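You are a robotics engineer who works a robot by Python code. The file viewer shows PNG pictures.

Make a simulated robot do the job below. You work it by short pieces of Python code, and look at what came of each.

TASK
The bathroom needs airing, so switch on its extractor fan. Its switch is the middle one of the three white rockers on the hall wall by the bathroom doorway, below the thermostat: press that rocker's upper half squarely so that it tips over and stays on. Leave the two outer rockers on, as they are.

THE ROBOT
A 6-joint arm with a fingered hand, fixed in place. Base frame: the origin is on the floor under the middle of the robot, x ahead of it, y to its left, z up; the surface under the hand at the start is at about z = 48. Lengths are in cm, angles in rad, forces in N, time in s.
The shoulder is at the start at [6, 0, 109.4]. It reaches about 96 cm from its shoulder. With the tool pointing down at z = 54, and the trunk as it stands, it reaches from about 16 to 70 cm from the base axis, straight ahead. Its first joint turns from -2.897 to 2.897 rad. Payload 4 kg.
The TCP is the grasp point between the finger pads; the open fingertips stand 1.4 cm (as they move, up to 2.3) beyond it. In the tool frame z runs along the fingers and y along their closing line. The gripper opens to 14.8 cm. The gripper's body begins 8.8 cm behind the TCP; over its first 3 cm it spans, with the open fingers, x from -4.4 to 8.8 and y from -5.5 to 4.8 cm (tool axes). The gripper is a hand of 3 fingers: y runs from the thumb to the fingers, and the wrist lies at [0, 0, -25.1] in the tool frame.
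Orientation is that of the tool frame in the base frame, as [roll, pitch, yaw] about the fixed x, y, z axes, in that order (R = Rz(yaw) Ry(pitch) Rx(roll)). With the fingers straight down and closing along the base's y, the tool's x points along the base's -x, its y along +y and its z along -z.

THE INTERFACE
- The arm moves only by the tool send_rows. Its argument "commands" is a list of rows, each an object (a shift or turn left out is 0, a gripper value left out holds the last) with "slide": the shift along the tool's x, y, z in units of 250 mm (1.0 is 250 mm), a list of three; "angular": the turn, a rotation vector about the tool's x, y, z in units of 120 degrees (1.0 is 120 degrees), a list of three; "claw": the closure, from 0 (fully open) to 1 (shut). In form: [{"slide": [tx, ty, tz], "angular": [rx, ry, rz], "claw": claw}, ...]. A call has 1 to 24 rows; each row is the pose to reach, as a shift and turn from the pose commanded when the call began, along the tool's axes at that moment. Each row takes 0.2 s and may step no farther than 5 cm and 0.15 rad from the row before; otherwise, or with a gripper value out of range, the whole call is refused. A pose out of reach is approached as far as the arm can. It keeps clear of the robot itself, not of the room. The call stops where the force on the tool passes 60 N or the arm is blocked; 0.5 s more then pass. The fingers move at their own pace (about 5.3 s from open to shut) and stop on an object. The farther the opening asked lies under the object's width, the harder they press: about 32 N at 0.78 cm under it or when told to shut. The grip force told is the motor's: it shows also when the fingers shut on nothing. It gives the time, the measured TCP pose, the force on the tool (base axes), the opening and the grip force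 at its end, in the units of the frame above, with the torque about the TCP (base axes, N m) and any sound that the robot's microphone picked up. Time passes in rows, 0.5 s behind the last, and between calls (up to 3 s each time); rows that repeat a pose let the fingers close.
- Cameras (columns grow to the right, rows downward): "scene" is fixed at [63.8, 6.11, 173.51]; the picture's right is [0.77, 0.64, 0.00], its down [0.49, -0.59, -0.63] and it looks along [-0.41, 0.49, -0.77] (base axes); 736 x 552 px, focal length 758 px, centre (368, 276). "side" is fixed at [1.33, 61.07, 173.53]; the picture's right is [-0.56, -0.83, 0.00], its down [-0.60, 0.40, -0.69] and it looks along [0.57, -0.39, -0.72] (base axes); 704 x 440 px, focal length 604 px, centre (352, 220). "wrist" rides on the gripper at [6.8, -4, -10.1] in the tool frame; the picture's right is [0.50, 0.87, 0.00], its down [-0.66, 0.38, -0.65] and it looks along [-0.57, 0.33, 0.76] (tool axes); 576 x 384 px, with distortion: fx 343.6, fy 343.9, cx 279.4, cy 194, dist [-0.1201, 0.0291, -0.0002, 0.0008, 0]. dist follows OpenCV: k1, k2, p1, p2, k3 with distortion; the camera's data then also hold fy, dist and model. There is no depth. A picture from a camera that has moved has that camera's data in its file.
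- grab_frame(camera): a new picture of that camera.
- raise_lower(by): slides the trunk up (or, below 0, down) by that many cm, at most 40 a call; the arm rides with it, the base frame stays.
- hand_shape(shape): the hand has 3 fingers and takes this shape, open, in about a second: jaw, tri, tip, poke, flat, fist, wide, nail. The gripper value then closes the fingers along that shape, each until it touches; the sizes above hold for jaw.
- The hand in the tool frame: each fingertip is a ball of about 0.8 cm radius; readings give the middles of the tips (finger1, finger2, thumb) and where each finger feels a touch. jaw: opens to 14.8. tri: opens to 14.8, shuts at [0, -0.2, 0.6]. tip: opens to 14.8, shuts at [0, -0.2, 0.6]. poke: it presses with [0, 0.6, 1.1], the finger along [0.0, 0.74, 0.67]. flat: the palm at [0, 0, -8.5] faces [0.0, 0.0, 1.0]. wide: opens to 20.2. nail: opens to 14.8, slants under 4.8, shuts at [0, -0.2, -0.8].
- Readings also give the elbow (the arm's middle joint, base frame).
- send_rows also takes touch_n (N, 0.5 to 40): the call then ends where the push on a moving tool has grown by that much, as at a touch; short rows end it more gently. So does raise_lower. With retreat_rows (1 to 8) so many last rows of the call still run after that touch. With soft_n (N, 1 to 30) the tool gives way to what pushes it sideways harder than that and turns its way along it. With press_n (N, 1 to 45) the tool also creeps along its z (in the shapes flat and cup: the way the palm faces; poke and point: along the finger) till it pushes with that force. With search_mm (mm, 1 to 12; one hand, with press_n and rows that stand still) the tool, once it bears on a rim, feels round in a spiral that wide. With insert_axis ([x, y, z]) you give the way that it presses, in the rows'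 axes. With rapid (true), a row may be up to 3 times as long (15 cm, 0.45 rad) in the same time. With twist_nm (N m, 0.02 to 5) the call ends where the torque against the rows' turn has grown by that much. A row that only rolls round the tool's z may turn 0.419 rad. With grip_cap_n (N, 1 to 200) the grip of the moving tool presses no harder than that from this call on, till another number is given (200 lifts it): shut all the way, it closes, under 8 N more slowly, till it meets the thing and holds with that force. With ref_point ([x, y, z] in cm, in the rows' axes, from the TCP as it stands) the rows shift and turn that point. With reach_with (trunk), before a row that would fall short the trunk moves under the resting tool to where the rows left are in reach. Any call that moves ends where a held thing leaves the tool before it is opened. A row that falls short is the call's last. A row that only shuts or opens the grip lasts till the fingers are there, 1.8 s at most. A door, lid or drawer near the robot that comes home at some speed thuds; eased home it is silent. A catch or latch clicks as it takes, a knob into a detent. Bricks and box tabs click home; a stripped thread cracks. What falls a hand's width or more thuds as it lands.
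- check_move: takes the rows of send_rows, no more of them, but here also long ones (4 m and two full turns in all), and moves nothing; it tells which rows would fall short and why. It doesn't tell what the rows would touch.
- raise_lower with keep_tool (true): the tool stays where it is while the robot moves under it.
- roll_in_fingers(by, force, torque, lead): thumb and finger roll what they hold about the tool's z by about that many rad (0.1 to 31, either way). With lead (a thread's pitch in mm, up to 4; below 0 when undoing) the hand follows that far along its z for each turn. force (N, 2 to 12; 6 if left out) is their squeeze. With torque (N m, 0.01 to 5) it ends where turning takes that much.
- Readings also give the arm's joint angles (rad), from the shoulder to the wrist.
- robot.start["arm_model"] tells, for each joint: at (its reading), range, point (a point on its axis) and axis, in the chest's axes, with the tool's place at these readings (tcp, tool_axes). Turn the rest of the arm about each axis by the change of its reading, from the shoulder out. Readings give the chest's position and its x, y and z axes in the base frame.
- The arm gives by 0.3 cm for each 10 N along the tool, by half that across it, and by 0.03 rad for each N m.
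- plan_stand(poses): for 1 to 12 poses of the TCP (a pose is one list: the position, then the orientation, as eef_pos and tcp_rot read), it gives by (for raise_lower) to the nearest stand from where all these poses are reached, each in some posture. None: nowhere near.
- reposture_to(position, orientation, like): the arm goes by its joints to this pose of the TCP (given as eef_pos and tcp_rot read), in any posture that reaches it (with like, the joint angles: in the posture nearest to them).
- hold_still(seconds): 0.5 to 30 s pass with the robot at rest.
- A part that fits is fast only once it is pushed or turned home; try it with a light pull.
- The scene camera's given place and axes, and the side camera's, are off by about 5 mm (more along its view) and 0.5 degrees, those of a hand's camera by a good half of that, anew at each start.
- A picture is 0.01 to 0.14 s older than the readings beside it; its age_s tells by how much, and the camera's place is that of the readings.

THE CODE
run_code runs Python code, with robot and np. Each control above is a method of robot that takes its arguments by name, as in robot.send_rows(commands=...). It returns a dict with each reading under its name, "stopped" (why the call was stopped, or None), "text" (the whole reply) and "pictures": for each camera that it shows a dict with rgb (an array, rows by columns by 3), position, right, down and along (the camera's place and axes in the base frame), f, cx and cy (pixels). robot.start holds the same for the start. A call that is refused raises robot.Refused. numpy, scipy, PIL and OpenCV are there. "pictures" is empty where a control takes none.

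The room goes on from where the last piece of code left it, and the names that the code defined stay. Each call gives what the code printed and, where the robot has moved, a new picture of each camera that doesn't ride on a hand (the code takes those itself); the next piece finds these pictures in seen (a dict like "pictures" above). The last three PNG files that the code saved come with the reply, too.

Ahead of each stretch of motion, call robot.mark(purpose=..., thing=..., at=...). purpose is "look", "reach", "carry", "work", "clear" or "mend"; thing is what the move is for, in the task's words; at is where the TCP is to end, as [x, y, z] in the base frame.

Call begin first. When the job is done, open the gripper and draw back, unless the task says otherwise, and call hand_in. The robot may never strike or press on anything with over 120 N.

Request:
begin()

```text
The code runs in /workdir/runs/start0.
clock: 0.0
eef_pos: [29.23, 37.09, 130.47]
tcp_rot: [-3.142, 0.0, 3.14]
contact_force: [0.6, 0.8, 1.0]
ft_torque: [-0.02, 0.02, -0.04]
opening: 14.79
finger_force: 0.1
shape: jaw
fingertips: [[7.05, 4.09, 0.54], [-7.06, 4.14, 0.56], [0.03, -8.2, 0.57]]
joint angles: [-1.007, 0.255, 0.0, 1.138, -0.761, 2.176, -1.325]
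elbow: [13.28, 11.51, 146.4]
trunk travel left (down, up): [-52.5, 6.5]
chest position: [-0.0, 0.13, 109.33]
chest axes: [[1.0, 0.0004, 0.0001], [-0.0004, 1.0, -0.0011], [-0.0001, 0.0011, 1.0]]
at 0 s; pictures: scene, side
```

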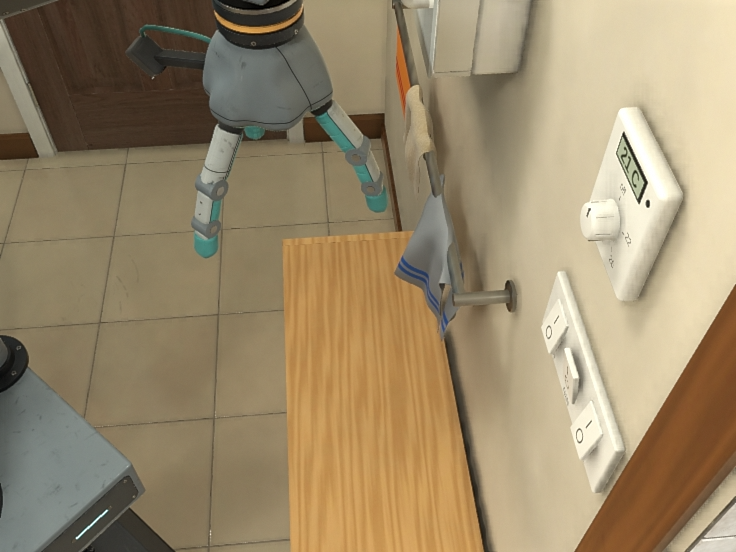

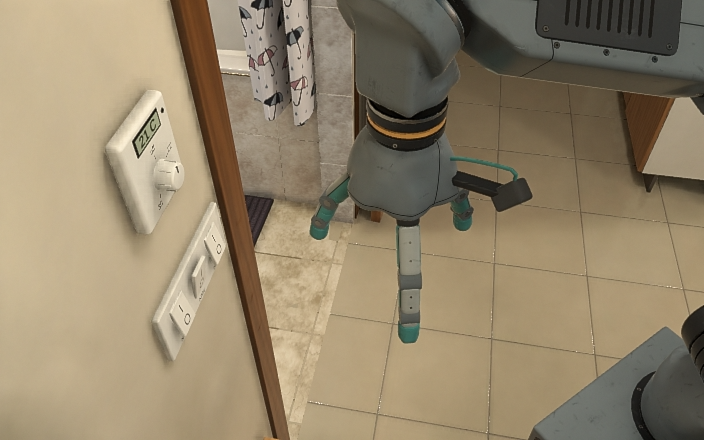

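```python
from PIL import Image
import cv2
S=robot.start
print({k:v for k,v in S.items() if k not in('pictures','text')})
P=S['pictures']
for k,p in P.items(): print(k,{a:b for a,b in p.items() if a!='rgb'})
def crop(p,box,s,name):
    im=Image.fromarray(p['rgb']).crop(box); im=im.resize((im.width*s,im.height*s),Image.BICUBIC); im.save(name)
crop(P['scene'],(520,255,650,505),5,'a.png')
crop(P['side'],(135,190,245,370),6,'b.png')
w=robot.grab_frame(camera='wrist')
pw=w['pictures']['wrist']; print({a:b for a,b in pw.items() if a!='rgb'})
Image.fromarray(pw['rgb']).save('w.png')
```

```text
{'stopped': None, 'clock': 0.0, 'eef_pos': [29.23, 37.09, 130.47], 'tcp_rot': [-3.142, 0.0, 3.14], 'contact_force': [0.6, 0.8, 1.0], 'ft_torque': [-0.02, 0.02, -0.04], 'opening': 14.79, 'finger_force': 0.1, 'shape': 'jaw', 'fingertips': [[7.05, 4.09, 0.54], [-7.06, 4.14, 0.56], [0.03, -8.2, 0.57]], 'joint angles': [-1.007, 0.255, 0.0, 1.138, -0.761, 2.176, -1.325], 'elbow': [13.28, 11.51, 146.4], 'trunk travel left (down, up)': [-52.5, 6.5], 'chest position': [-0.0, 0.13, 109.33], 'chest axes': [[1.0, 0.0004, 0.0001], [-0.0004, 1.0, -0.0011], [-0.0001, 0.0011, 1.0]], 'arm_model': {'at': [-1.00775, 0.25534, 0.0, 1.13743, -0.76166, 2.17643, -1.32505], 'range': [[-2.86234, 2.86234], [-1.46608, 2.05949], [0.0, 0.0], [0.03491, 2.56563], [-2.86234, 2.86234], [-2.86234, 2.86234], [-3.00197, 3.00197]], 'point': [[6.01, -0.1, -16.55], [6.01, -0.12, 0.05], [7.6, 2.38, 11.44], [13.24, 11.29, 37.05], [18.13, 19.03, 42.53], [29.27, 36.68, 46.31], [29.27, 36.69, 39.31]], 'axis': [[-0.0001, 0.0011, -1.0], [-0.8456, 0.5338, 0.0007], [0.0, 0.0, 0.0], [-0.8456, 0.5338, 0.0007], [0.5254, 0.8321, 0.1779], [-0.2107, 0.8408, -0.4986], [-0.0004, 0.0017, -1.0]], 'slides': [False, False, False, False, False, False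, False], 'tcp': [29.26, 36.72, 21.24], 'tool_axes': [[-1.0, 0.0001, 0.0004], [0.0001, 1.0, 0.0017], [-0.0004, 0.0017, -1.0]]}}
scene {'position': array([ 63.8 ,   6.11, 173.51]), 'right': array([0.769 , 0.6393, 0.    ]), 'down': array([ 0.4943, -0.5946, -0.6341]), 'along': array([-0.4053,  0.4876, -0.7733]), 'f': 758.3, 'cx': 368.0, 'cy': 276.0, 'age_s': 0.032}
wrist {'position': array([ 22.47,  32.91, 140.59]), 'right': array([-5.004e-01,  8.659e-01,  5.000e-04]), 'down': array([0.6553, 0.3783, 0.6539]), 'along': array([ 0.5659,  0.3275, -0.7567]), 'f': 343.6, 'cx': 279.4, 'cy': 194.0, 'fy': 343.9, 'dist': array([-0.1201,  0.0291, -0.0002,  0.0008,  0.    ]), 'model': 'radial', 'age_s': 0.037}
side {'position': array([  1.33,  61.07, 173.53]), 'right': array([-0.5609, -0.8279,  0.    ]), 'down': array([-0.5956,  0.4036, -0.6945]), 'along': array([ 0.5749, -0.3896, -0.7195]), 'f': 604.4, 'cx': 352.0, 'cy': 220.0, 'age_s': 0.022}
{'position': array([ 22.47,  32.91, 140.59]), 'right': array([-5.004e-01,  8.659e-01,  5.000e-04]), 'down': array([0.6553, 0.3783, 0.6539]), 'along': array([ 0.5659,  0.3275, -0.7567]), 'f': 343.6, 'cx': 279.4, 'cy': 194.0, 'fy': 343.9, 'dist': array([-0.1201,  0.0291, -0.0002,  0.0008,  0.    ]), 'model': 'radial', 'age_s': 0.037}
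at 0 s; pictures: a.png, b.png, w.png
```

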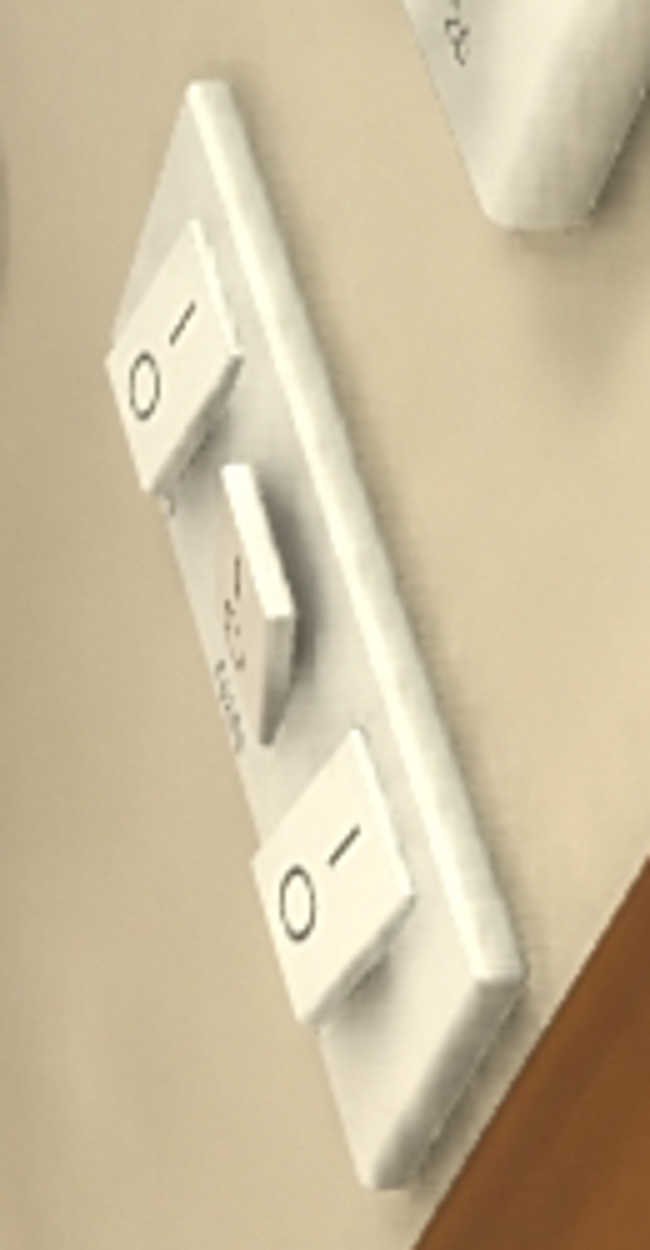

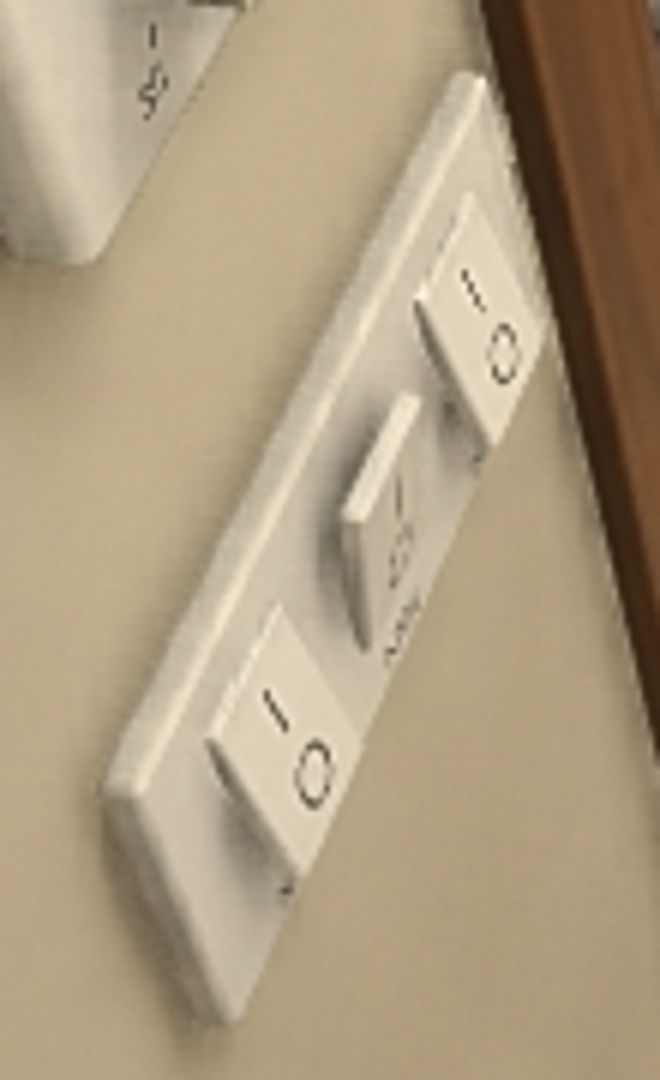

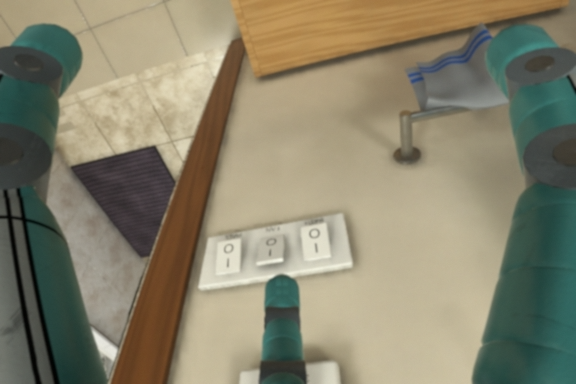

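```python
def ray(p,u,v):
    if 'dist' in p:
        K=np.array([[p['f'],0,p['cx']],[0,p['fy'],p['cy']],[0,0,1.]])
        x,y=cv2.undistortPoints(np.array([[[u,v]]],float),K,np.array(p['dist']))[0,0]
    else: x,y=(u-p['cx'])/p['f'],(v-p['cy'])/p['f']
    d=p['along']+x*p['right']+y*p['down']; return np.array(p['position']),d/np.linalg.norm(d)
def tri(rs):
    A=sum(np.eye(3)-np.outer(d,d) for o,d in rs); b=sum((np.eye(3)-np.outer(d,d))@o for o,d in rs)
    X=np.linalg.solve(A,b); return X,[round(float(np.linalg.norm(np.cross(X-o,d))),2) for o,d in rs]
def proj(p,X):
    d=np.array(X)-p['position']; c=np.array([d@p['right'],d@p['down'],d@p['along']])
    if 'dist' in p:
        K=np.array([[p['f'],0,p['cx']],[0,p['fy'],p['cy']],[0,0,1.]])
        return cv2.projectPoints(c[None],np.zeros(3),np.zeros(3),K,np.array(p['dist']))[0].ravel()
    return np.array([p['cx']+p['f']*c[0]/c[2],p['cy']+p['f']*c[1]/c[2]])
C={'A_TL':((195,222),(208,738)),'A_TR':((238,357),(280,605)),'A_BL':((106,358),(303,877)),'A_BR':((146,492),(362,745)),
'A_I':((182,324),(276,711)),'A_O':((144,387),(314,775)),
'M_TL':((224,467),(360,520)),'M_TR':((268,616),(420,397)),'M_I':((238,574),(399,497)),'M_O':((235,636),(401,558)),
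'C_TL':((358,730),(417,303)),'C_TR':((413,897),(470,195)),'C_BL':((253,860),(494,447)),'C_BR':((303,1022),(545,330)),
'C_I':((344,846),(473,290)),'C_O':((297,904),(504,354)),
'P_TL':((190,85),(138,795)),'P_TR':((478,980),(484,78)),'P_BR':((365,1185),None),'P_BL':(None,(235,1020))}
X={}
np.set_printoptions(precision=3,suppress=True)
for k,(a,b) in C.items():
    if a is None or b is None: continue
    X[k],e=tri([ray(P['scene'],520+a[0]/5,255+a[1]/5),ray(P['side'],135+b[0]/6,190+b[1]/6)])
    print(k,X[k],e,proj(pw,X[k]))
crop(pw,(190,200,365,300),6,'w.png')
```

```text
A_TL [ 48.967  55.015 112.623] [0.5, 0.5] [325.616 252.613]
A_TR [ 51.332  52.518 112.67 ] [0.42, 0.42] [299.073 256.993]
A_BL [ 48.223  54.308 107.933] [0.46, 0.46] [321.061 220.804]
A_BR [ 50.654  51.891 107.946] [0.45, 0.45] [296.366 225.539]
A_I [ 49.8    53.489 111.422] [0.46, 0.46] [311.334 245.239]
A_O [ 49.528  53.226 109.236] [0.45, 0.45] [309.688 230.901]
M_TL [ 52.48   50.153 112.628] [0.48, 0.48] [278.626 255.829]
M_TR [ 54.848  47.668 112.742] [0.48, 0.48] [252.854 260.432]
M_I [ 53.696  48.997 111.389] [0.43, 0.43] [266.405 250.712]
M_O [ 54.003  49.258 109.101] [0.43, 0.43] [267.461 239.646]
C_TL [ 57.364  46.561 112.81 ] [0.5, 0.5] [236.8   268.404]
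C_TR [ 59.776  44.152 112.832] [0.48, 0.48] [213.045 272.325]
C_BL [ 56.681  45.862 108.008] [0.47, 0.47] [237.417 236.68 ]
C_BR [ 59.123  43.342 108.268] [0.45, 0.45] [213.984 241.965]
C_I [ 58.211  45.046 111.558] [0.47, 0.47] [224.849 260.712]
C_O [ 57.94   44.758 109.401] [0.48, 0.48] [225.51  246.691]
P_TL [ 47.386  56.842 114.043] [0.44, 0.44] [346.22  259.075]
P_TR [ 61.538  42.627 114.306] [0.56, 0.56] [195.996 284.549]
at 0 s; pictures: w.png
```

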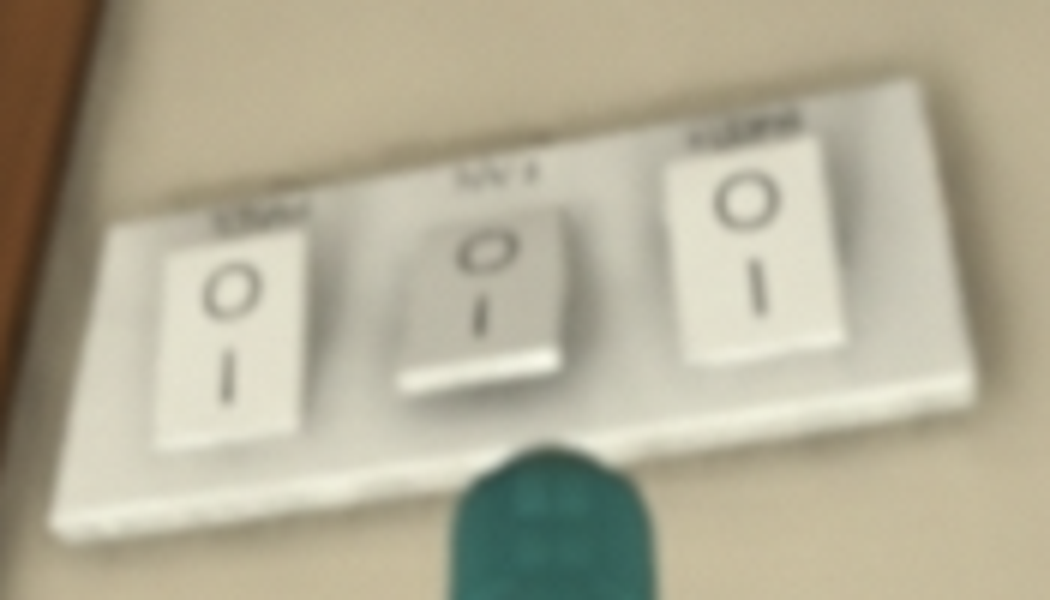

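```python
from scipy.spatial.transform import Rotation as Rot, Slerp
from scipy.optimize import least_squares
W={'A_TL':(846,338),'A_TR':(686,358),'A_BL':(820,137),'A_BR':(665,162),'A_I':(757,287),'A_O':(747,201),
'M_TL':(558,352),'M_TR':(396,377),'M_I':(481,316),'M_O':(487,251),
'C_TL':(300,425),'C_TR':(155,445),'C_BL':(305,230),'C_BR':(166,251),'C_I':(228,378),'C_O':(232,291),'P_TL':(972,375),'P_TR':(52,520)}
obs=[]
for k in X:
    a,b=C[k]; obs+= [('scene',k,(520+a[0]/5,255+a[1]/5)),('side',k,(135+b[0]/6,190+b[1]/6)),('w0',k,(190+W[k][0]/6,200+W[k][1]/6))]
cams={'scene':P['scene'],'side':P['side'],'w0':pw}
grp=lambda c: 0 if c=='scene' else 1 if c=='side' else 2
def adj(p,q):
    M=np.array([p['right'],p['down'],p['along']]).T
    M2=M@Rot.from_rotvec(q[3:]).as_matrix()
    r=dict(p); r['position']=np.array(p['position'])+M@q[:3]; r['right'],r['down'],r['along']=M2.T; return r
def bundle(obs,known=[]):
    ks=list(X)
    sig=np.array([[.3,.3,.6,.006,.006,.006]]*2+[[.18,.18,.3,.0035,.0035,.0035]])
    def f(v):
        q=v[:18].reshape(3,6); Y=dict(zip(ks,v[18:].reshape(-1,3)))
        cc={c:adj(p,q[grp(c)]) for c,p in cams.items()}
        r=[(proj(cc[c],Y[k])-uv)/0.6 for c,k,uv in obs]+[(proj(cc[c],Z)-uv)/s for c,Z,uv,s in known]
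        return np.concatenate(r+[(q/sig).ravel()])
    s=least_squares(f,np.concatenate([np.zeros(18)]+[X[k] for k in ks]))
    return s.x[:18].reshape(3,6),dict(zip(ks,s.x[18:].reshape(-1,3))),s
q,Y,s=bundle(obs); print(q,s.cost)
for k in Y: print(k,Y[k])
R0=Rot.from_euler('xyz',S['tcp_rot']).as_matrix(); p0=np.array(S['eef_pos'])
for t in S['fingertips']:
    Z=p0+R0@t; print(Z,[proj(cams[c],Z) for c in cams],[proj(adj(cams[c],q[grp(c)]),Z) for c in cams])
n=np.array([1,1,0])/2**.5; l=np.array([-1,1,0])/2**.5
for nm,a,b in [('knob',(588,220),(176,175)),('thBL',(582,228),(148,233)),('thTL',(622,110),(118,146)),('thTR',(668,201),(160,93)),('thBR',(619,297),(183,184))]:
    Z,e=tri([ray(P['scene'],*a),ray(P['side'],*b)]); d=Z-X['M_I']; print(nm,Z,e,d@n,d@l,d[2])
Z,e=tri([ray(P['scene'],457,299),ray(pw,405,116)]); d=Z-X['M_I']; print('rail',Z,e,d@n,d@l,d[2])
crop(P['scene'],(180,110,400,270),5,'a.png')
crop(P['side'],(295,190,485,355),5,'b.png')
```

```text
[[ 0.075 -0.332 -0.429  0.008 -0.001 -0.002]
 [ 0.121  0.003  0.065 -0.004  0.004  0.003]
 [-0.05  -0.049  0.253  0.    -0.001 -0.001]] 10.555774260763751
A_TL [ 48.37   55.144 113.38 ]
A_TR [ 50.724  52.696 113.323]
A_BL [ 47.596  54.476 108.672]
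A_BR [ 50.033  52.057 108.61 ]
A_I [ 49.199  53.632 112.118]
A_O [ 48.923  53.377 109.968]
M_TL [ 51.877  50.319 113.267]
M_TR [ 54.256  47.819 113.33 ]
M_I [ 53.098  49.169 111.983]
M_O [ 53.401  49.431 109.744]
C_TL [ 56.765  46.728 113.363]
C_TR [ 59.184  44.336 113.315]
C_BL [ 56.065  46.061 108.578]
C_BR [ 58.497  43.593 108.657]
C_I [ 57.615  45.236 112.1  ]
C_O [ 57.33   44.954 109.944]
P_TL [ 46.799  56.956 114.788]
P_TR [ 60.935  42.798 114.753]
[ 22.187  41.191 129.932] [array([260.725, 121.406]), array([408.284, 336.304]), array([501.449,  71.717])] [array([261.51, 132.31]), array([404.881, 333.681]), array([508.381,  70.794])]
[ 36.297  41.219 129.912] [array([383.844, 192.499]), array([319.564, 234.849]), array([284.366, 289.495])] [array([383.448, 203.378]), array([315.955, 232.536]), array([285.709, 291.749])]
[ 29.187  28.89  129.897] [array([212.714, 237.363]), array([463.073, 227.3  ]), array([70.434, 68.282])] [array([213.505, 247.804]), array([459.531, 224.476]), array([67.88 , 66.929])]
knob [ 51.097  49.245 130.49 ] [0.59, 0.59] -1.6622067594590921 2.0128348342114104 19.10057667302482
thBL [ 49.744  53.777 125.174] [1.01, 1.01] 0.5852887786072598 6.174429716107493 13.784675708980629
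thTL [ 49.489  54.05  137.602] [0.62, 0.62] 0.5989310702664562 6.547738223164941 26.212928641200648
thTR [ 56.318  47.505 137.209] [0.44, 0.44] 0.7995121778040813 -2.908889168329683 25.81964566464626
thBR [ 55.577  47.984 125.327] [0.26, 0.26] 0.6137026379500907 -2.0465534747459757 13.937877737651348
rail [33.873 60.889 94.604] [0.46, 0.46] -5.608149532836108 22.42605040339358 -16.785636600818137
at 0 s; pictures: a.png, b.png
```

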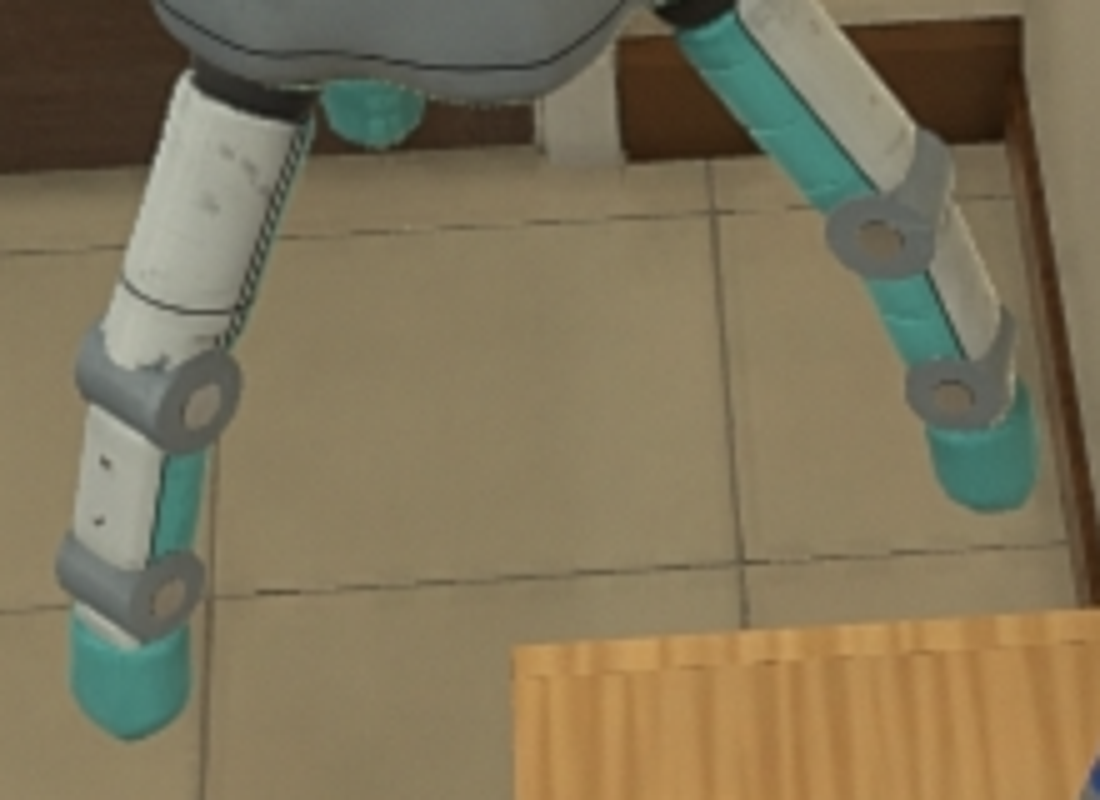

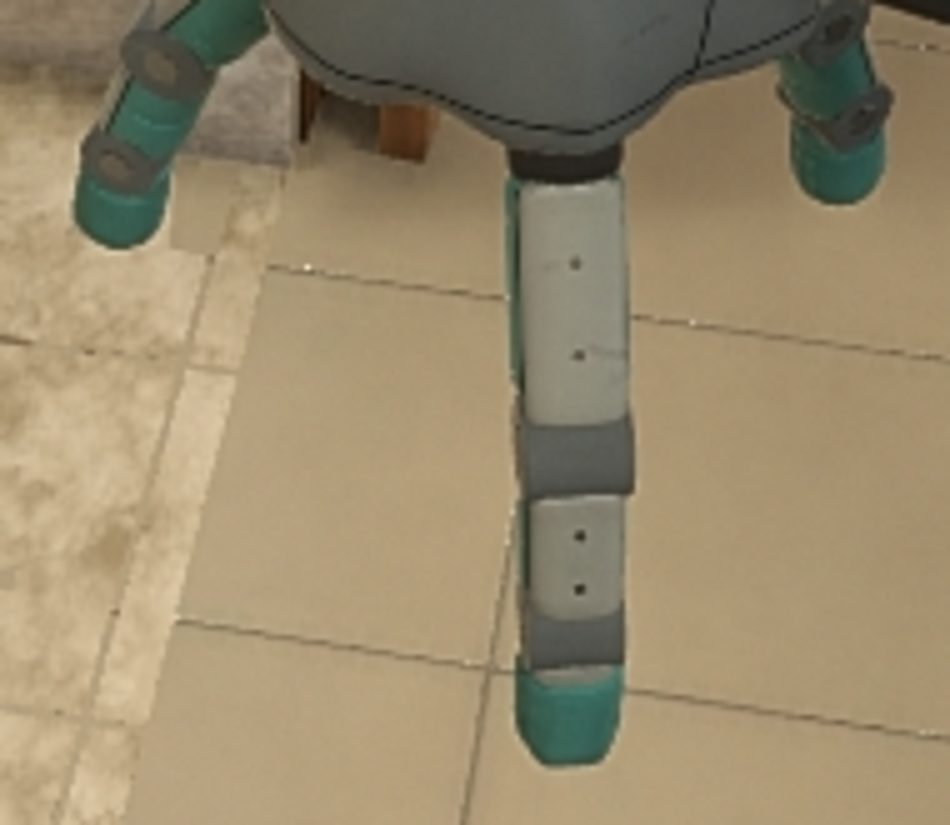

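```python
T=[p0+R0@t for t in S['fingertips']]
known=[('scene',T[0],(254.6,130),1.2),('scene',T[1],(377,203),1.2),('scene',T[2],(206,247),1.2),('side',T[0],(408.6,334),1.2),('side',T[1],(319,231.4),1.2),('side',T[2],(462.6,222.6),1.2),('w0',T[1],(282,290),2)]
q,Y,s=bundle(obs,known); print(q,s.cost)
for k in Y: print(k,Y[k],round(Y[k]@n,2),round(Y[k]@l,2))
up=np.array([0,0,1.])
fd=np.array([0,.74,.67]); fd/=np.linalg.norm(fd)
zt=fd[2]*n-fd[1]*up; yt=fd[1]*n+fd[2]*up; Rg=np.array([np.cross(yt,zt),yt,zt]).T
tipo=np.array([0,.6,1.1])
def rows_for(pc,Rc,poses,claw=None):
    out=[]
    for p,R in poses:
        r={'slide':(Rc.T@(p-pc)/25).tolist(),'angular':(Rot.from_matrix(Rc.T@R).as_rotvec()/np.radians(120)).tolist()}
        if claw is not None: r['claw']=claw
        out.append(r)
    return out
tgt=Y['M_I']+0.2*up
pg=tgt-Rg@tipo
sl=Slerp([0,1],Rot.from_matrix([R0,Rg]))
pre=pg-5*n
N=14
def path(pa,pb,N):
    c=pb-9*n; out=[]
    for i in range(1,N+1):
        t=i/N; u=t*t*(3-2*t)
        out.append(((1-u)**2*pa+2*u*(1-u)*c+u*u*pb, sl(u).as_matrix()))
    return out
ps=path(p0,pre,N)
print(pg,pre,Rot.from_matrix(Rg).as_euler('xyz'))
print(robot.check_move(commands=rows_for(p0,R0,ps+[(pg,Rg),(pg+1.5*n,Rg)]))['text'])
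```

```text
[[ 0.344 -0.342  0.047  0.007  0.003 -0.001]
 [ 0.007 -0.02   0.044 -0.006  0.001  0.006]
 [ 0.071  0.086  0.555 -0.001 -0.001 -0.001]] 14.985061581881475
A_TL [ 48.683  55.505 113.205] 73.67 4.82
A_TR [ 51.029  53.048 113.162] 73.59 1.43
A_BL [ 47.914  54.856 108.479] 72.67 4.91
A_BR [ 50.344  52.428 108.433] 72.67 1.47
A_I [ 49.509  53.993 111.944] 73.19 3.17
A_O [ 49.236  53.747 109.788] 72.82 3.19
M_TL [ 52.175  50.665 113.114] 72.72 -1.07
M_TR [ 54.543  48.158 113.192] 72.62 -4.51
M_I [ 53.392  49.517 111.835] 72.77 -2.74
M_O [ 53.699  49.787 109.59 ] 73.18 -2.77
C_TL [ 57.042  47.062 113.237] 73.61 -7.06
C_TR [ 59.448  44.667 113.202] 73.62 -10.45
C_BL [ 56.35   46.414 108.44 ] 72.67 -7.03
C_BR [ 58.77   43.941 108.534] 72.63 -10.49
C_I [ 57.888  45.574 111.977] 73.16 -8.71
C_O [ 57.608  45.299 109.817] 72.77 -8.7
P_TL [ 47.114  57.319 114.608] 73.85 7.22
P_TR [ 61.186  43.121 114.651] 73.76 -12.77
[ 52.556  48.681 112.447] [ 49.02   45.145 112.447] [2.406 0.    2.356]
every row is in reach
fingertips at the last pose, as now bent (base frame): [[51.0, 57.0, 114.8], [61.1, 47.0, 114.8], [49.6, 45.5, 106.6]]
at 0 s; pictures: scene, side
```

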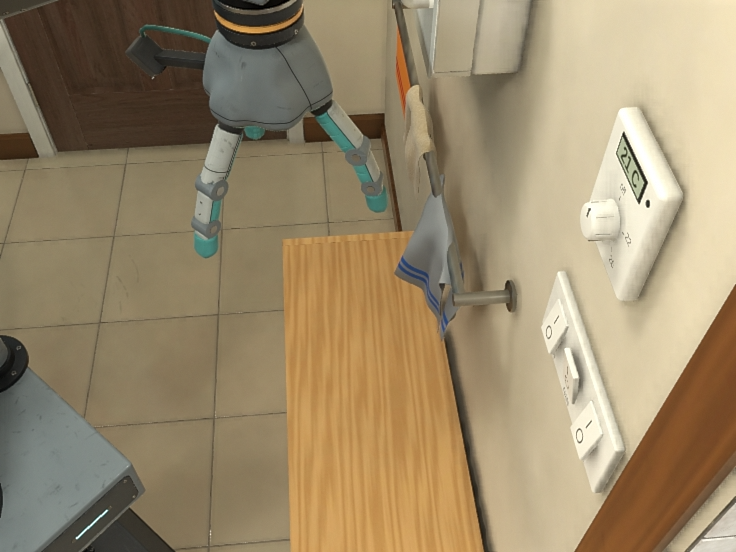

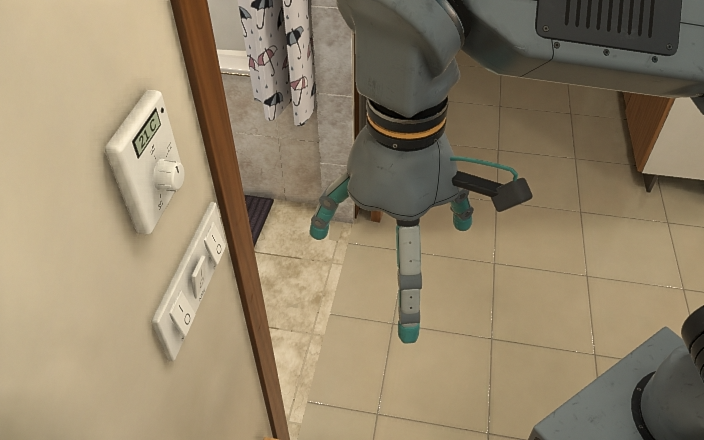

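```python
robot.mark(purpose='reach',thing='middle rocker (extractor fan switch)',at=pre.round(1).tolist())
r=robot.hand_shape(shape='poke'); print(r['text'])
```

```text
clock: 1.6
eef_pos: [29.22, 37.08, 130.48]
tcp_rot: [-3.14, 0.0, 3.14]
contact_force: [0.2, -0.3, 0.5]
ft_torque: [0.0, -0.02, -0.02]
opening: 0.0
finger_force: 0.1
shape: poke
fingertips: [[1.51, 0.86, -2.97], [-1.49, 0.78, -2.99], [0.04, 0.24, 0.64]]
joint angles: [-1.009, 0.255, 0.0, 1.136, -0.763, 2.178, -1.326]
elbow: [13.28, 11.51, 146.4]
trunk travel left (down, up): [-52.5, 6.5]
chest position: [-0.0, 0.13, 109.33]
chest axes: [[1.0, 0.0, 0.0001], [0.0, 1.0, -0.0011], [-0.0001, 0.0011, 1.0]]
at 2 s; pictures: scene, side
```

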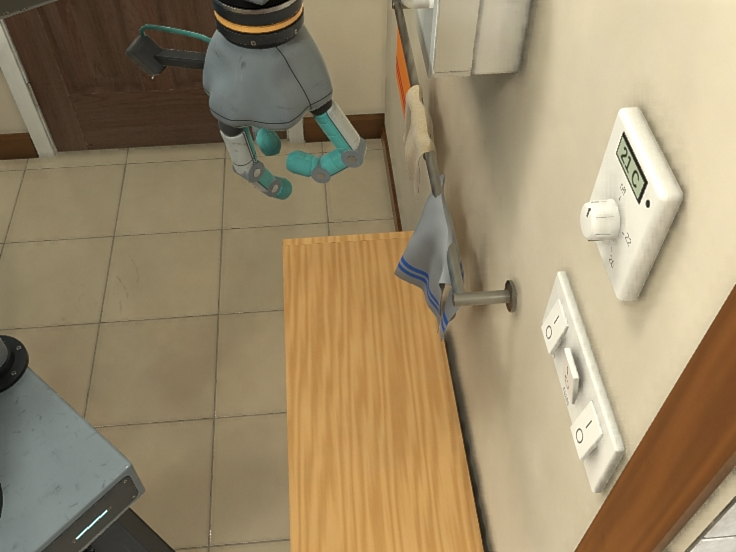

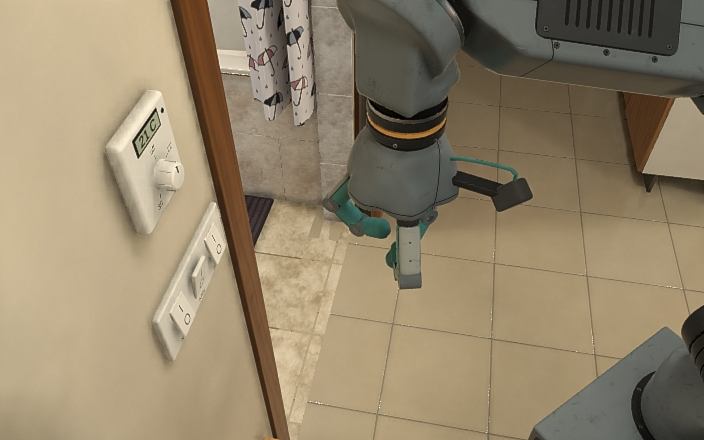

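```python
a=np.radians(36)
zt=np.cos(a)*n-np.sin(a)*up; yt=np.sin(a)*n+np.cos(a)*up; Rg=np.array([np.cross(yt,zt),yt,zt]).T
ball=np.array([0.02,0.24,0.64])
tgt=Y['M_I'].copy(); tgt[2]=112.1
pg=tgt-0.85*n-Rg@ball
pre=pg-4*n
def path(pa,pb,N):
    sl=Slerp([0,1],Rot.from_matrix([R0,Rg])); c=pb-7*n; out=[]
    for i in range(1,N+1):
        t=i/N; u=t*t*(3-2*t)
        out.append(((1-u)**2*pa+2*u*(1-u)*c+u*u*pb, sl(u).as_matrix()))
    return out
ps=path(p0,pre,14)
allp=[(p0,R0)]+ps
print(max(np.linalg.norm(b[0]-a_[0]) for a_,b in zip(allp,allp[1:])),max(Rot.from_matrix(a_[1].T@b[1]).magnitude() for a_,b in zip(allp,allp[1:])))
c=robot.check_move(commands=rows_for(p0,R0,ps+[(pg,Rg),(pg+1.2*n,Rg)])); print(c['text'])
if 'every row is in reach' in c['text']:
    robot.mark(purpose='reach',thing='middle rocker (extractor fan switch)',at=pre.round(1).tolist())
    r=robot.send_rows(commands=rows_for(p0,R0,ps)); print(r['text'],pre,Rot.from_matrix(Rg).as_euler('xyz'))
    pc,Rc=pre.copy(),Rg.copy()
    pw1=robot.grab_frame(camera='wrist')['pictures']['wrist']
    crop(pw1,(0,0,576,384),2,'w.png')
    for k in Y: print(k,proj(adj(pw1,q[2]),Y[k])*2)
```

```text
3.576647086664401 0.12837226809123115
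would fall short: row 12 (row 12: the arm can't take that pose from this posture; short by 0.3 cm and 0.017 rad; another posture of the arm reaches the last pose; with reach_with the robot looks for a place from which the rows are in reach)
fingertips at the last pose, as now bent (base frame): [[50.8, 48.8, 114.8], [52.9, 46.7, 114.8], [53.7, 49.6, 112.2]]
at 2 s; pictures: scene, side
```

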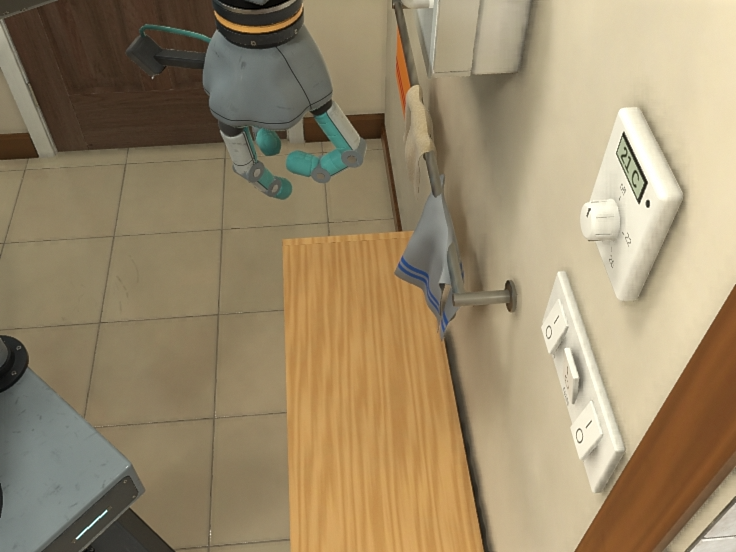

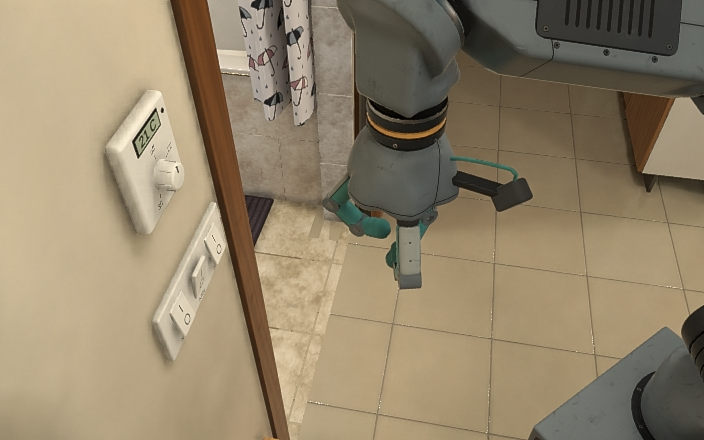

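```python
AM=S['arm_model']; at=np.array(AM['at']); ch=np.array(S['chest position']); CA=np.array(S['chest axes']).T
def fk(j):
    p=np.array(AM['tcp']); R=np.array(AM['tool_axes']).T
    for i in range(6,-1,-1):
        if i==2: continue
        M=Rot.from_rotvec(np.array(AM['axis'][i])*(j[i]-at[i])).as_matrix(); o=np.array(AM['point'][i])
        p=o+M@(p-o); R=M@R
    return ch+CA@p,CA@R
def ik(p,R,j0):
    def f(v):
        a,b=fk(np.insert(v,2,0)); return np.r_[a-p,30*Rot.from_matrix(R.T@b).as_rotvec()]
    s=least_squares(f,np.delete(j0,2)); return np.insert(s.x,2,0),s.cost
def Rof(deg):
    a=np.radians(deg); zt=np.cos(a)*n-np.sin(a)*up; yt=np.sin(a)*n+np.cos(a)*up; return np.array([np.cross(yt,zt),yt,zt]).T
for deg in (36,42,45,48):
    Rg=Rof(deg); pg=tgt-0.85*n-Rg@ball; pre=pg-4*n; ps=path(p0,pre,14)+[(pg,Rg),(pg+1.2*n,Rg)]
    j=at.copy(); print(deg)
    for i,(p,R) in enumerate(ps):
        j,c=ik(p,R,j)
        if i%2 or i>12: print(i+1,j,round(c,3))
    print(robot.check_move(commands=rows_for(p0,R0,ps))['text'])
crop(seen['scene'],(200,90,380,210),6,'a.png')
crop(seen['side'],(305,170,465,300),6,'b.png')
pwp=robot.grab_frame(camera='wrist')['pictures']['wrist']; crop(pwp,(0,0,576,384),2,'w.png')
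```

```text
36
2 [-0.979  0.241  0.     1.225 -0.644  1.984 -1.203] 0.0
4 [-0.908  0.217  0.     1.419 -0.425  1.57  -0.987] 0.0
6 [-0.837  0.218  0.     1.619 -0.206  1.093 -0.778] 0.0
8 [-0.797  0.249  0.     1.78   0.002  0.631 -0.598] 0.0
10 [-0.792  0.294  0.     1.884  0.206  0.242 -0.466] 0.0
12 [-0.809  0.333  0.     1.935 -0.043 -0.023  0.029] 0.0
14 [-0.82   0.349  0.     1.949  0.306 -0.119 -0.225] 0.0
15 [-0.817  0.434  0.     1.804  0.595 -0.054 -0.549] 0.0
16 [-0.816  0.46   0.     1.758  0.926 -0.036 -0.889] 0.0
would fall short: row 12 (row 12: the arm can't take that pose from this posture; short by 0.3 cm and 0.017 rad; another posture of the arm reaches the last pose; with reach_with the robot looks for a place from which the rows are in reach)
fingertips at the last pose, as now bent (base frame): [[50.8, 48.8, 114.8], [52.9, 46.7, 114.8], [53.7, 49.6, 112.2]]
42
2 [-0.979  0.246  0.     1.218 -0.651  1.996 -1.208] 0.0
4 [-0.91   0.231  0.     1.395 -0.446  1.609 -0.996] 0.0
6 [-0.842  0.242  0.     1.573 -0.246  1.169 -0.784] 0.0
8 [-0.802  0.275  0.     1.711 -0.075  0.752 -0.582] 0.0
10 [-0.796  0.314  0.     1.801  0.031  0.408 -0.372] 0.0
12 [-0.809  0.344  0.     1.845 -0.045  0.183 -0.071] 0.0
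14 [-0.818  0.356  0.     1.858 -0.294  0.108  0.262] 0.0
15 [-0.816  0.446  0.     1.708 -0.194  0.176  0.124] 0.0
16 [-0.815  0.473  0.     1.66  -0.179  0.199  0.097] 0.0
every row is in reach
fingertips at the last pose, as now bent (base frame): [[51.0, 49.0, 115.1], [53.1, 46.9, 115.0], [53.7, 49.6, 112.2]]
45
2 [-0.98   0.248  0.     1.215 -0.655  2.002 -1.21 ] 0.0
4 [-0.911  0.239  0.     1.383 -0.456  1.629 -1.002] 0.0
6 [-0.844  0.254  0.     1.549 -0.265  1.208 -0.788] 0.0
8 [-0.805  0.289  0.     1.676 -0.109  0.813 -0.58 ] 0.0
10 [-0.797  0.327  0.     1.757 -0.022  0.492 -0.36 ] 0.0
12 [-0.809  0.354  0.     1.797 -0.072  0.284 -0.094] 0.0
14 [-0.818  0.365  0.     1.809 -0.179  0.213  0.093] 0.0
15 [-0.815  0.456  0.     1.655 -0.158  0.284  0.034] 0.0
16 [-0.814  0.484  0.     1.606 -0.156  0.308  0.019] 0.0
every row is in reach
fingertips at the last pose, as now bent (base frame): [[51.1, 49.1, 115.2], [53.2, 47.0, 115.1], [53.7, 49.6, 112.2]]
48
2 [-0.98   0.25   0.     1.211 -0.659  2.008 -1.213] 0.0
4 [-0.912  0.246  0.     1.371 -0.467  1.649 -1.007] 0.0
6 [-0.846  0.267  0.     1.526 -0.285  1.247 -0.793] 0.0
8 [-0.807  0.304  0.     1.64  -0.14   0.874 -0.581] 0.0
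10 [-0.799  0.342  0.     1.712 -0.066  0.576 -0.359] 0.0
12 [-0.809  0.367  0.     1.747 -0.099  0.385 -0.119] 0.0
14 [-0.817  0.376  0.     1.757 -0.159  0.32   0.018] 0.0
15 [-0.814  0.47   0.     1.6   -0.158  0.393 -0.022] 0.0
16 [-0.814  0.499  0.     1.549 -0.16   0.418 -0.034] 0.0
every row is in reach
fingertips at the last pose, as now bent (base frame): [[51.2, 49.2, 115.3], [53.3, 47.1, 115.2], [53.7, 49.6, 112.2]]
at 2 s; pictures: scene, side, a.png, b.png, w.png
```

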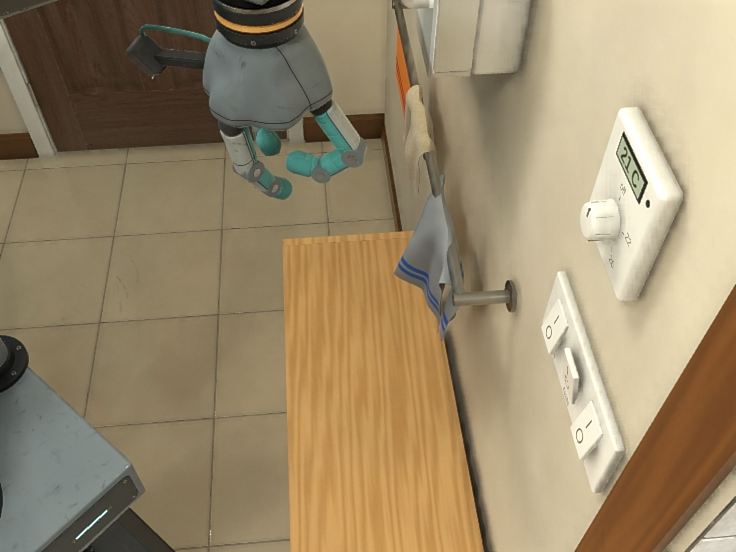

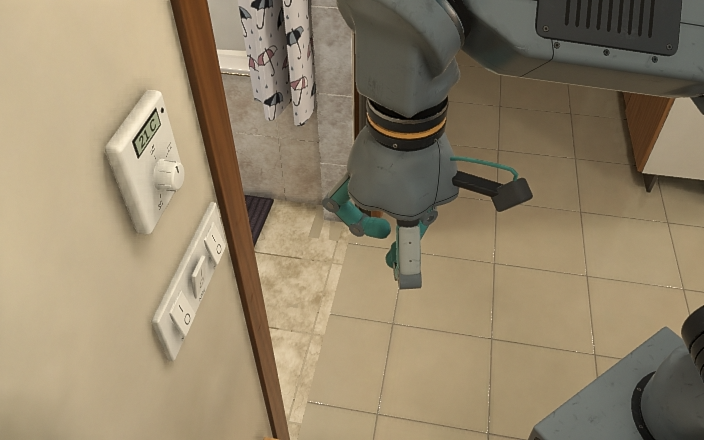

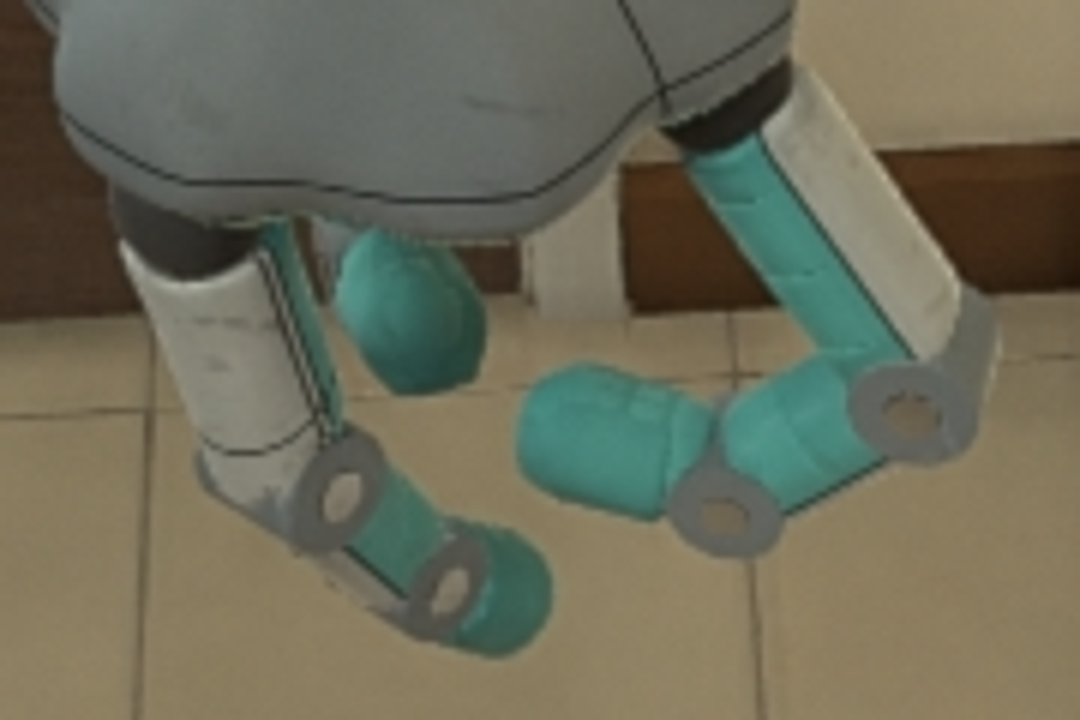

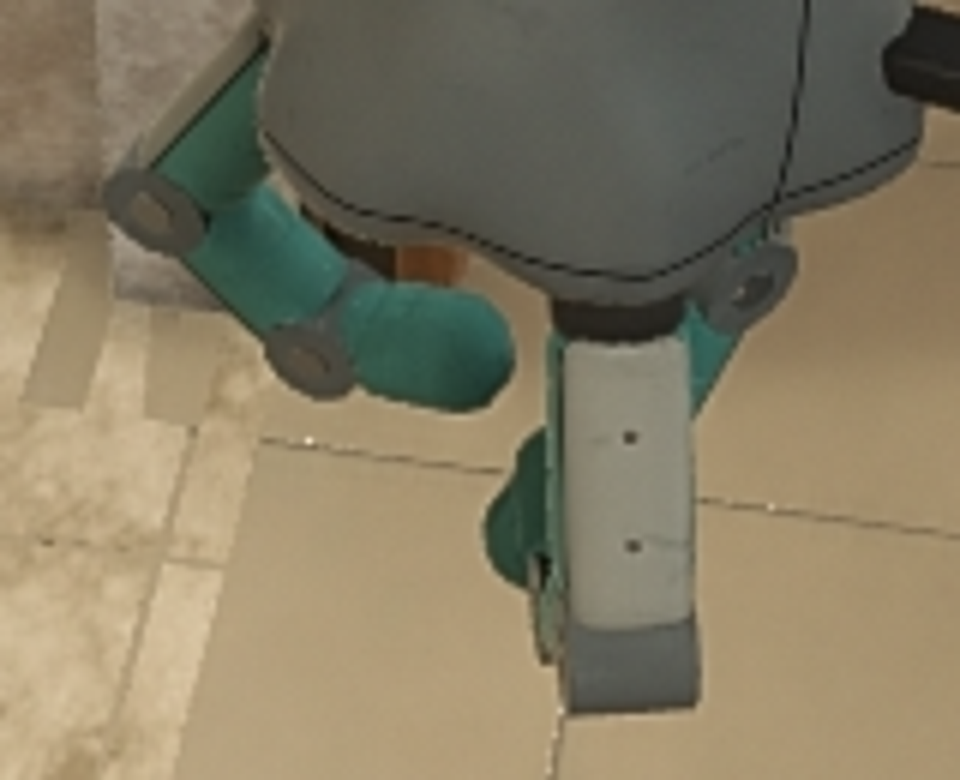

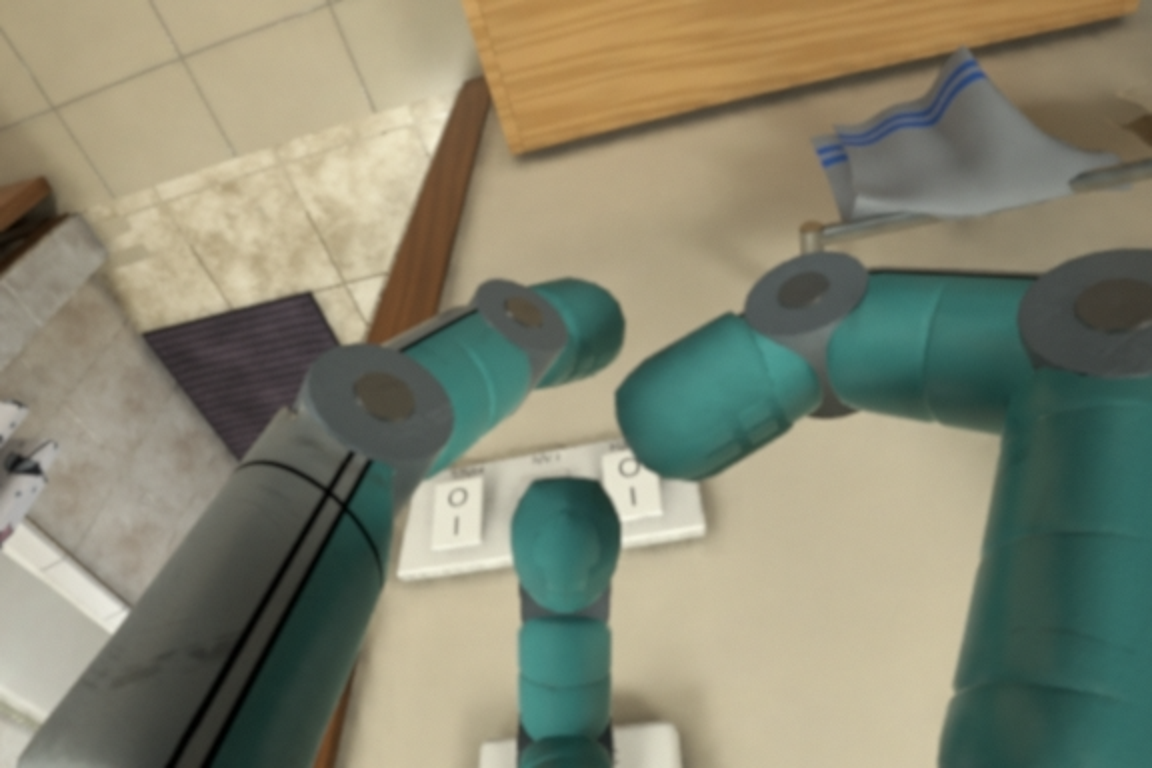

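```python
Rg=Rof(44); pg=tgt-0.85*n-Rg@ball; pre=pg-3.5*n; ps=path(p0,pre,14)
c=robot.check_move(commands=rows_for(p0,R0,ps+[(pg,Rg),(pg+1.2*n,Rg)])); print(c['text'])
if 'every row is in reach' in c['text']:
    robot.mark(purpose='reach',thing='middle rocker (extractor fan switch)',at=pre.round(1).tolist())
    r=robot.send_rows(commands=rows_for(p0,R0,ps)); print(r['text'],pre,Rot.from_matrix(Rg).as_euler('xyz'))
    pc,Rc=pre.copy(),Rg.copy()
    pw1=robot.grab_frame(camera='wrist')['pictures']['wrist']
    crop(pw1,(0,0,576,384),2,'w.png')
    for k in Y: print(k,proj(adj(pw1,q[2]),Y[k])*2)
```

```text
every row is in reach
fingertips at the last pose, as now bent (base frame): [[51.1, 49.1, 115.2], [53.1, 46.9, 115.1], [53.7, 49.6, 112.2]]
clock: 5.7
eef_pos: [49.92, 45.69, 112.47]
tcp_rot: [2.338, 0.002, 2.362]
contact_force: [0.3, 1.3, -0.9]
ft_torque: [-0.01, -0.03, 0.07]
opening: 0.0
finger_force: 0.1
shape: poke
fingertips: [[1.72, 0.89, -3.3], [-1.72, 0.88, -3.29], [0.04, -0.07, 0.61]]
joint angles: [-0.813, 0.365, 0.0, 1.817, -0.159, 0.183, 0.08]
elbow: [17.81, 12.78, 144.54]
joints allow a turn about the tool's z of: [2.967, -3.142]
trunk travel left (down, up): [-52.5, 6.5]
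chest position: [0.02, 0.12, 109.33]
chest axes: [[1.0, 0.0, -0.0001], [0.0, 1.0, -0.001], [0.0001, 0.001, 1.0]] [ 49.887  45.984 112.372] [2.339 0.    2.356]
A_TL [971.627  54.971]
A_TR [848.749 189.518]
A_BL [782.099 -93.455]
A_BR [682.041  51.827]
A_I [858.752  83.325]
A_O [777.266  18.53 ]
M_TL [757.774 275.865]
M_TR [667.194 381.271]
M_I [675.948 290.515]
M_O [623.775 229.348]
C_TL [631.421 435.296]
C_TR [568.639 501.997]
C_BL [506.611 318.486]
C_BR [457.383 398.435]
C_I [563.626 441.752]
C_O [510.567 390.507]
P_TL [1138.044  -11.92 ]
P_TR [562.404 574.678]
at 6 s; pictures: scene, side, w.png
```

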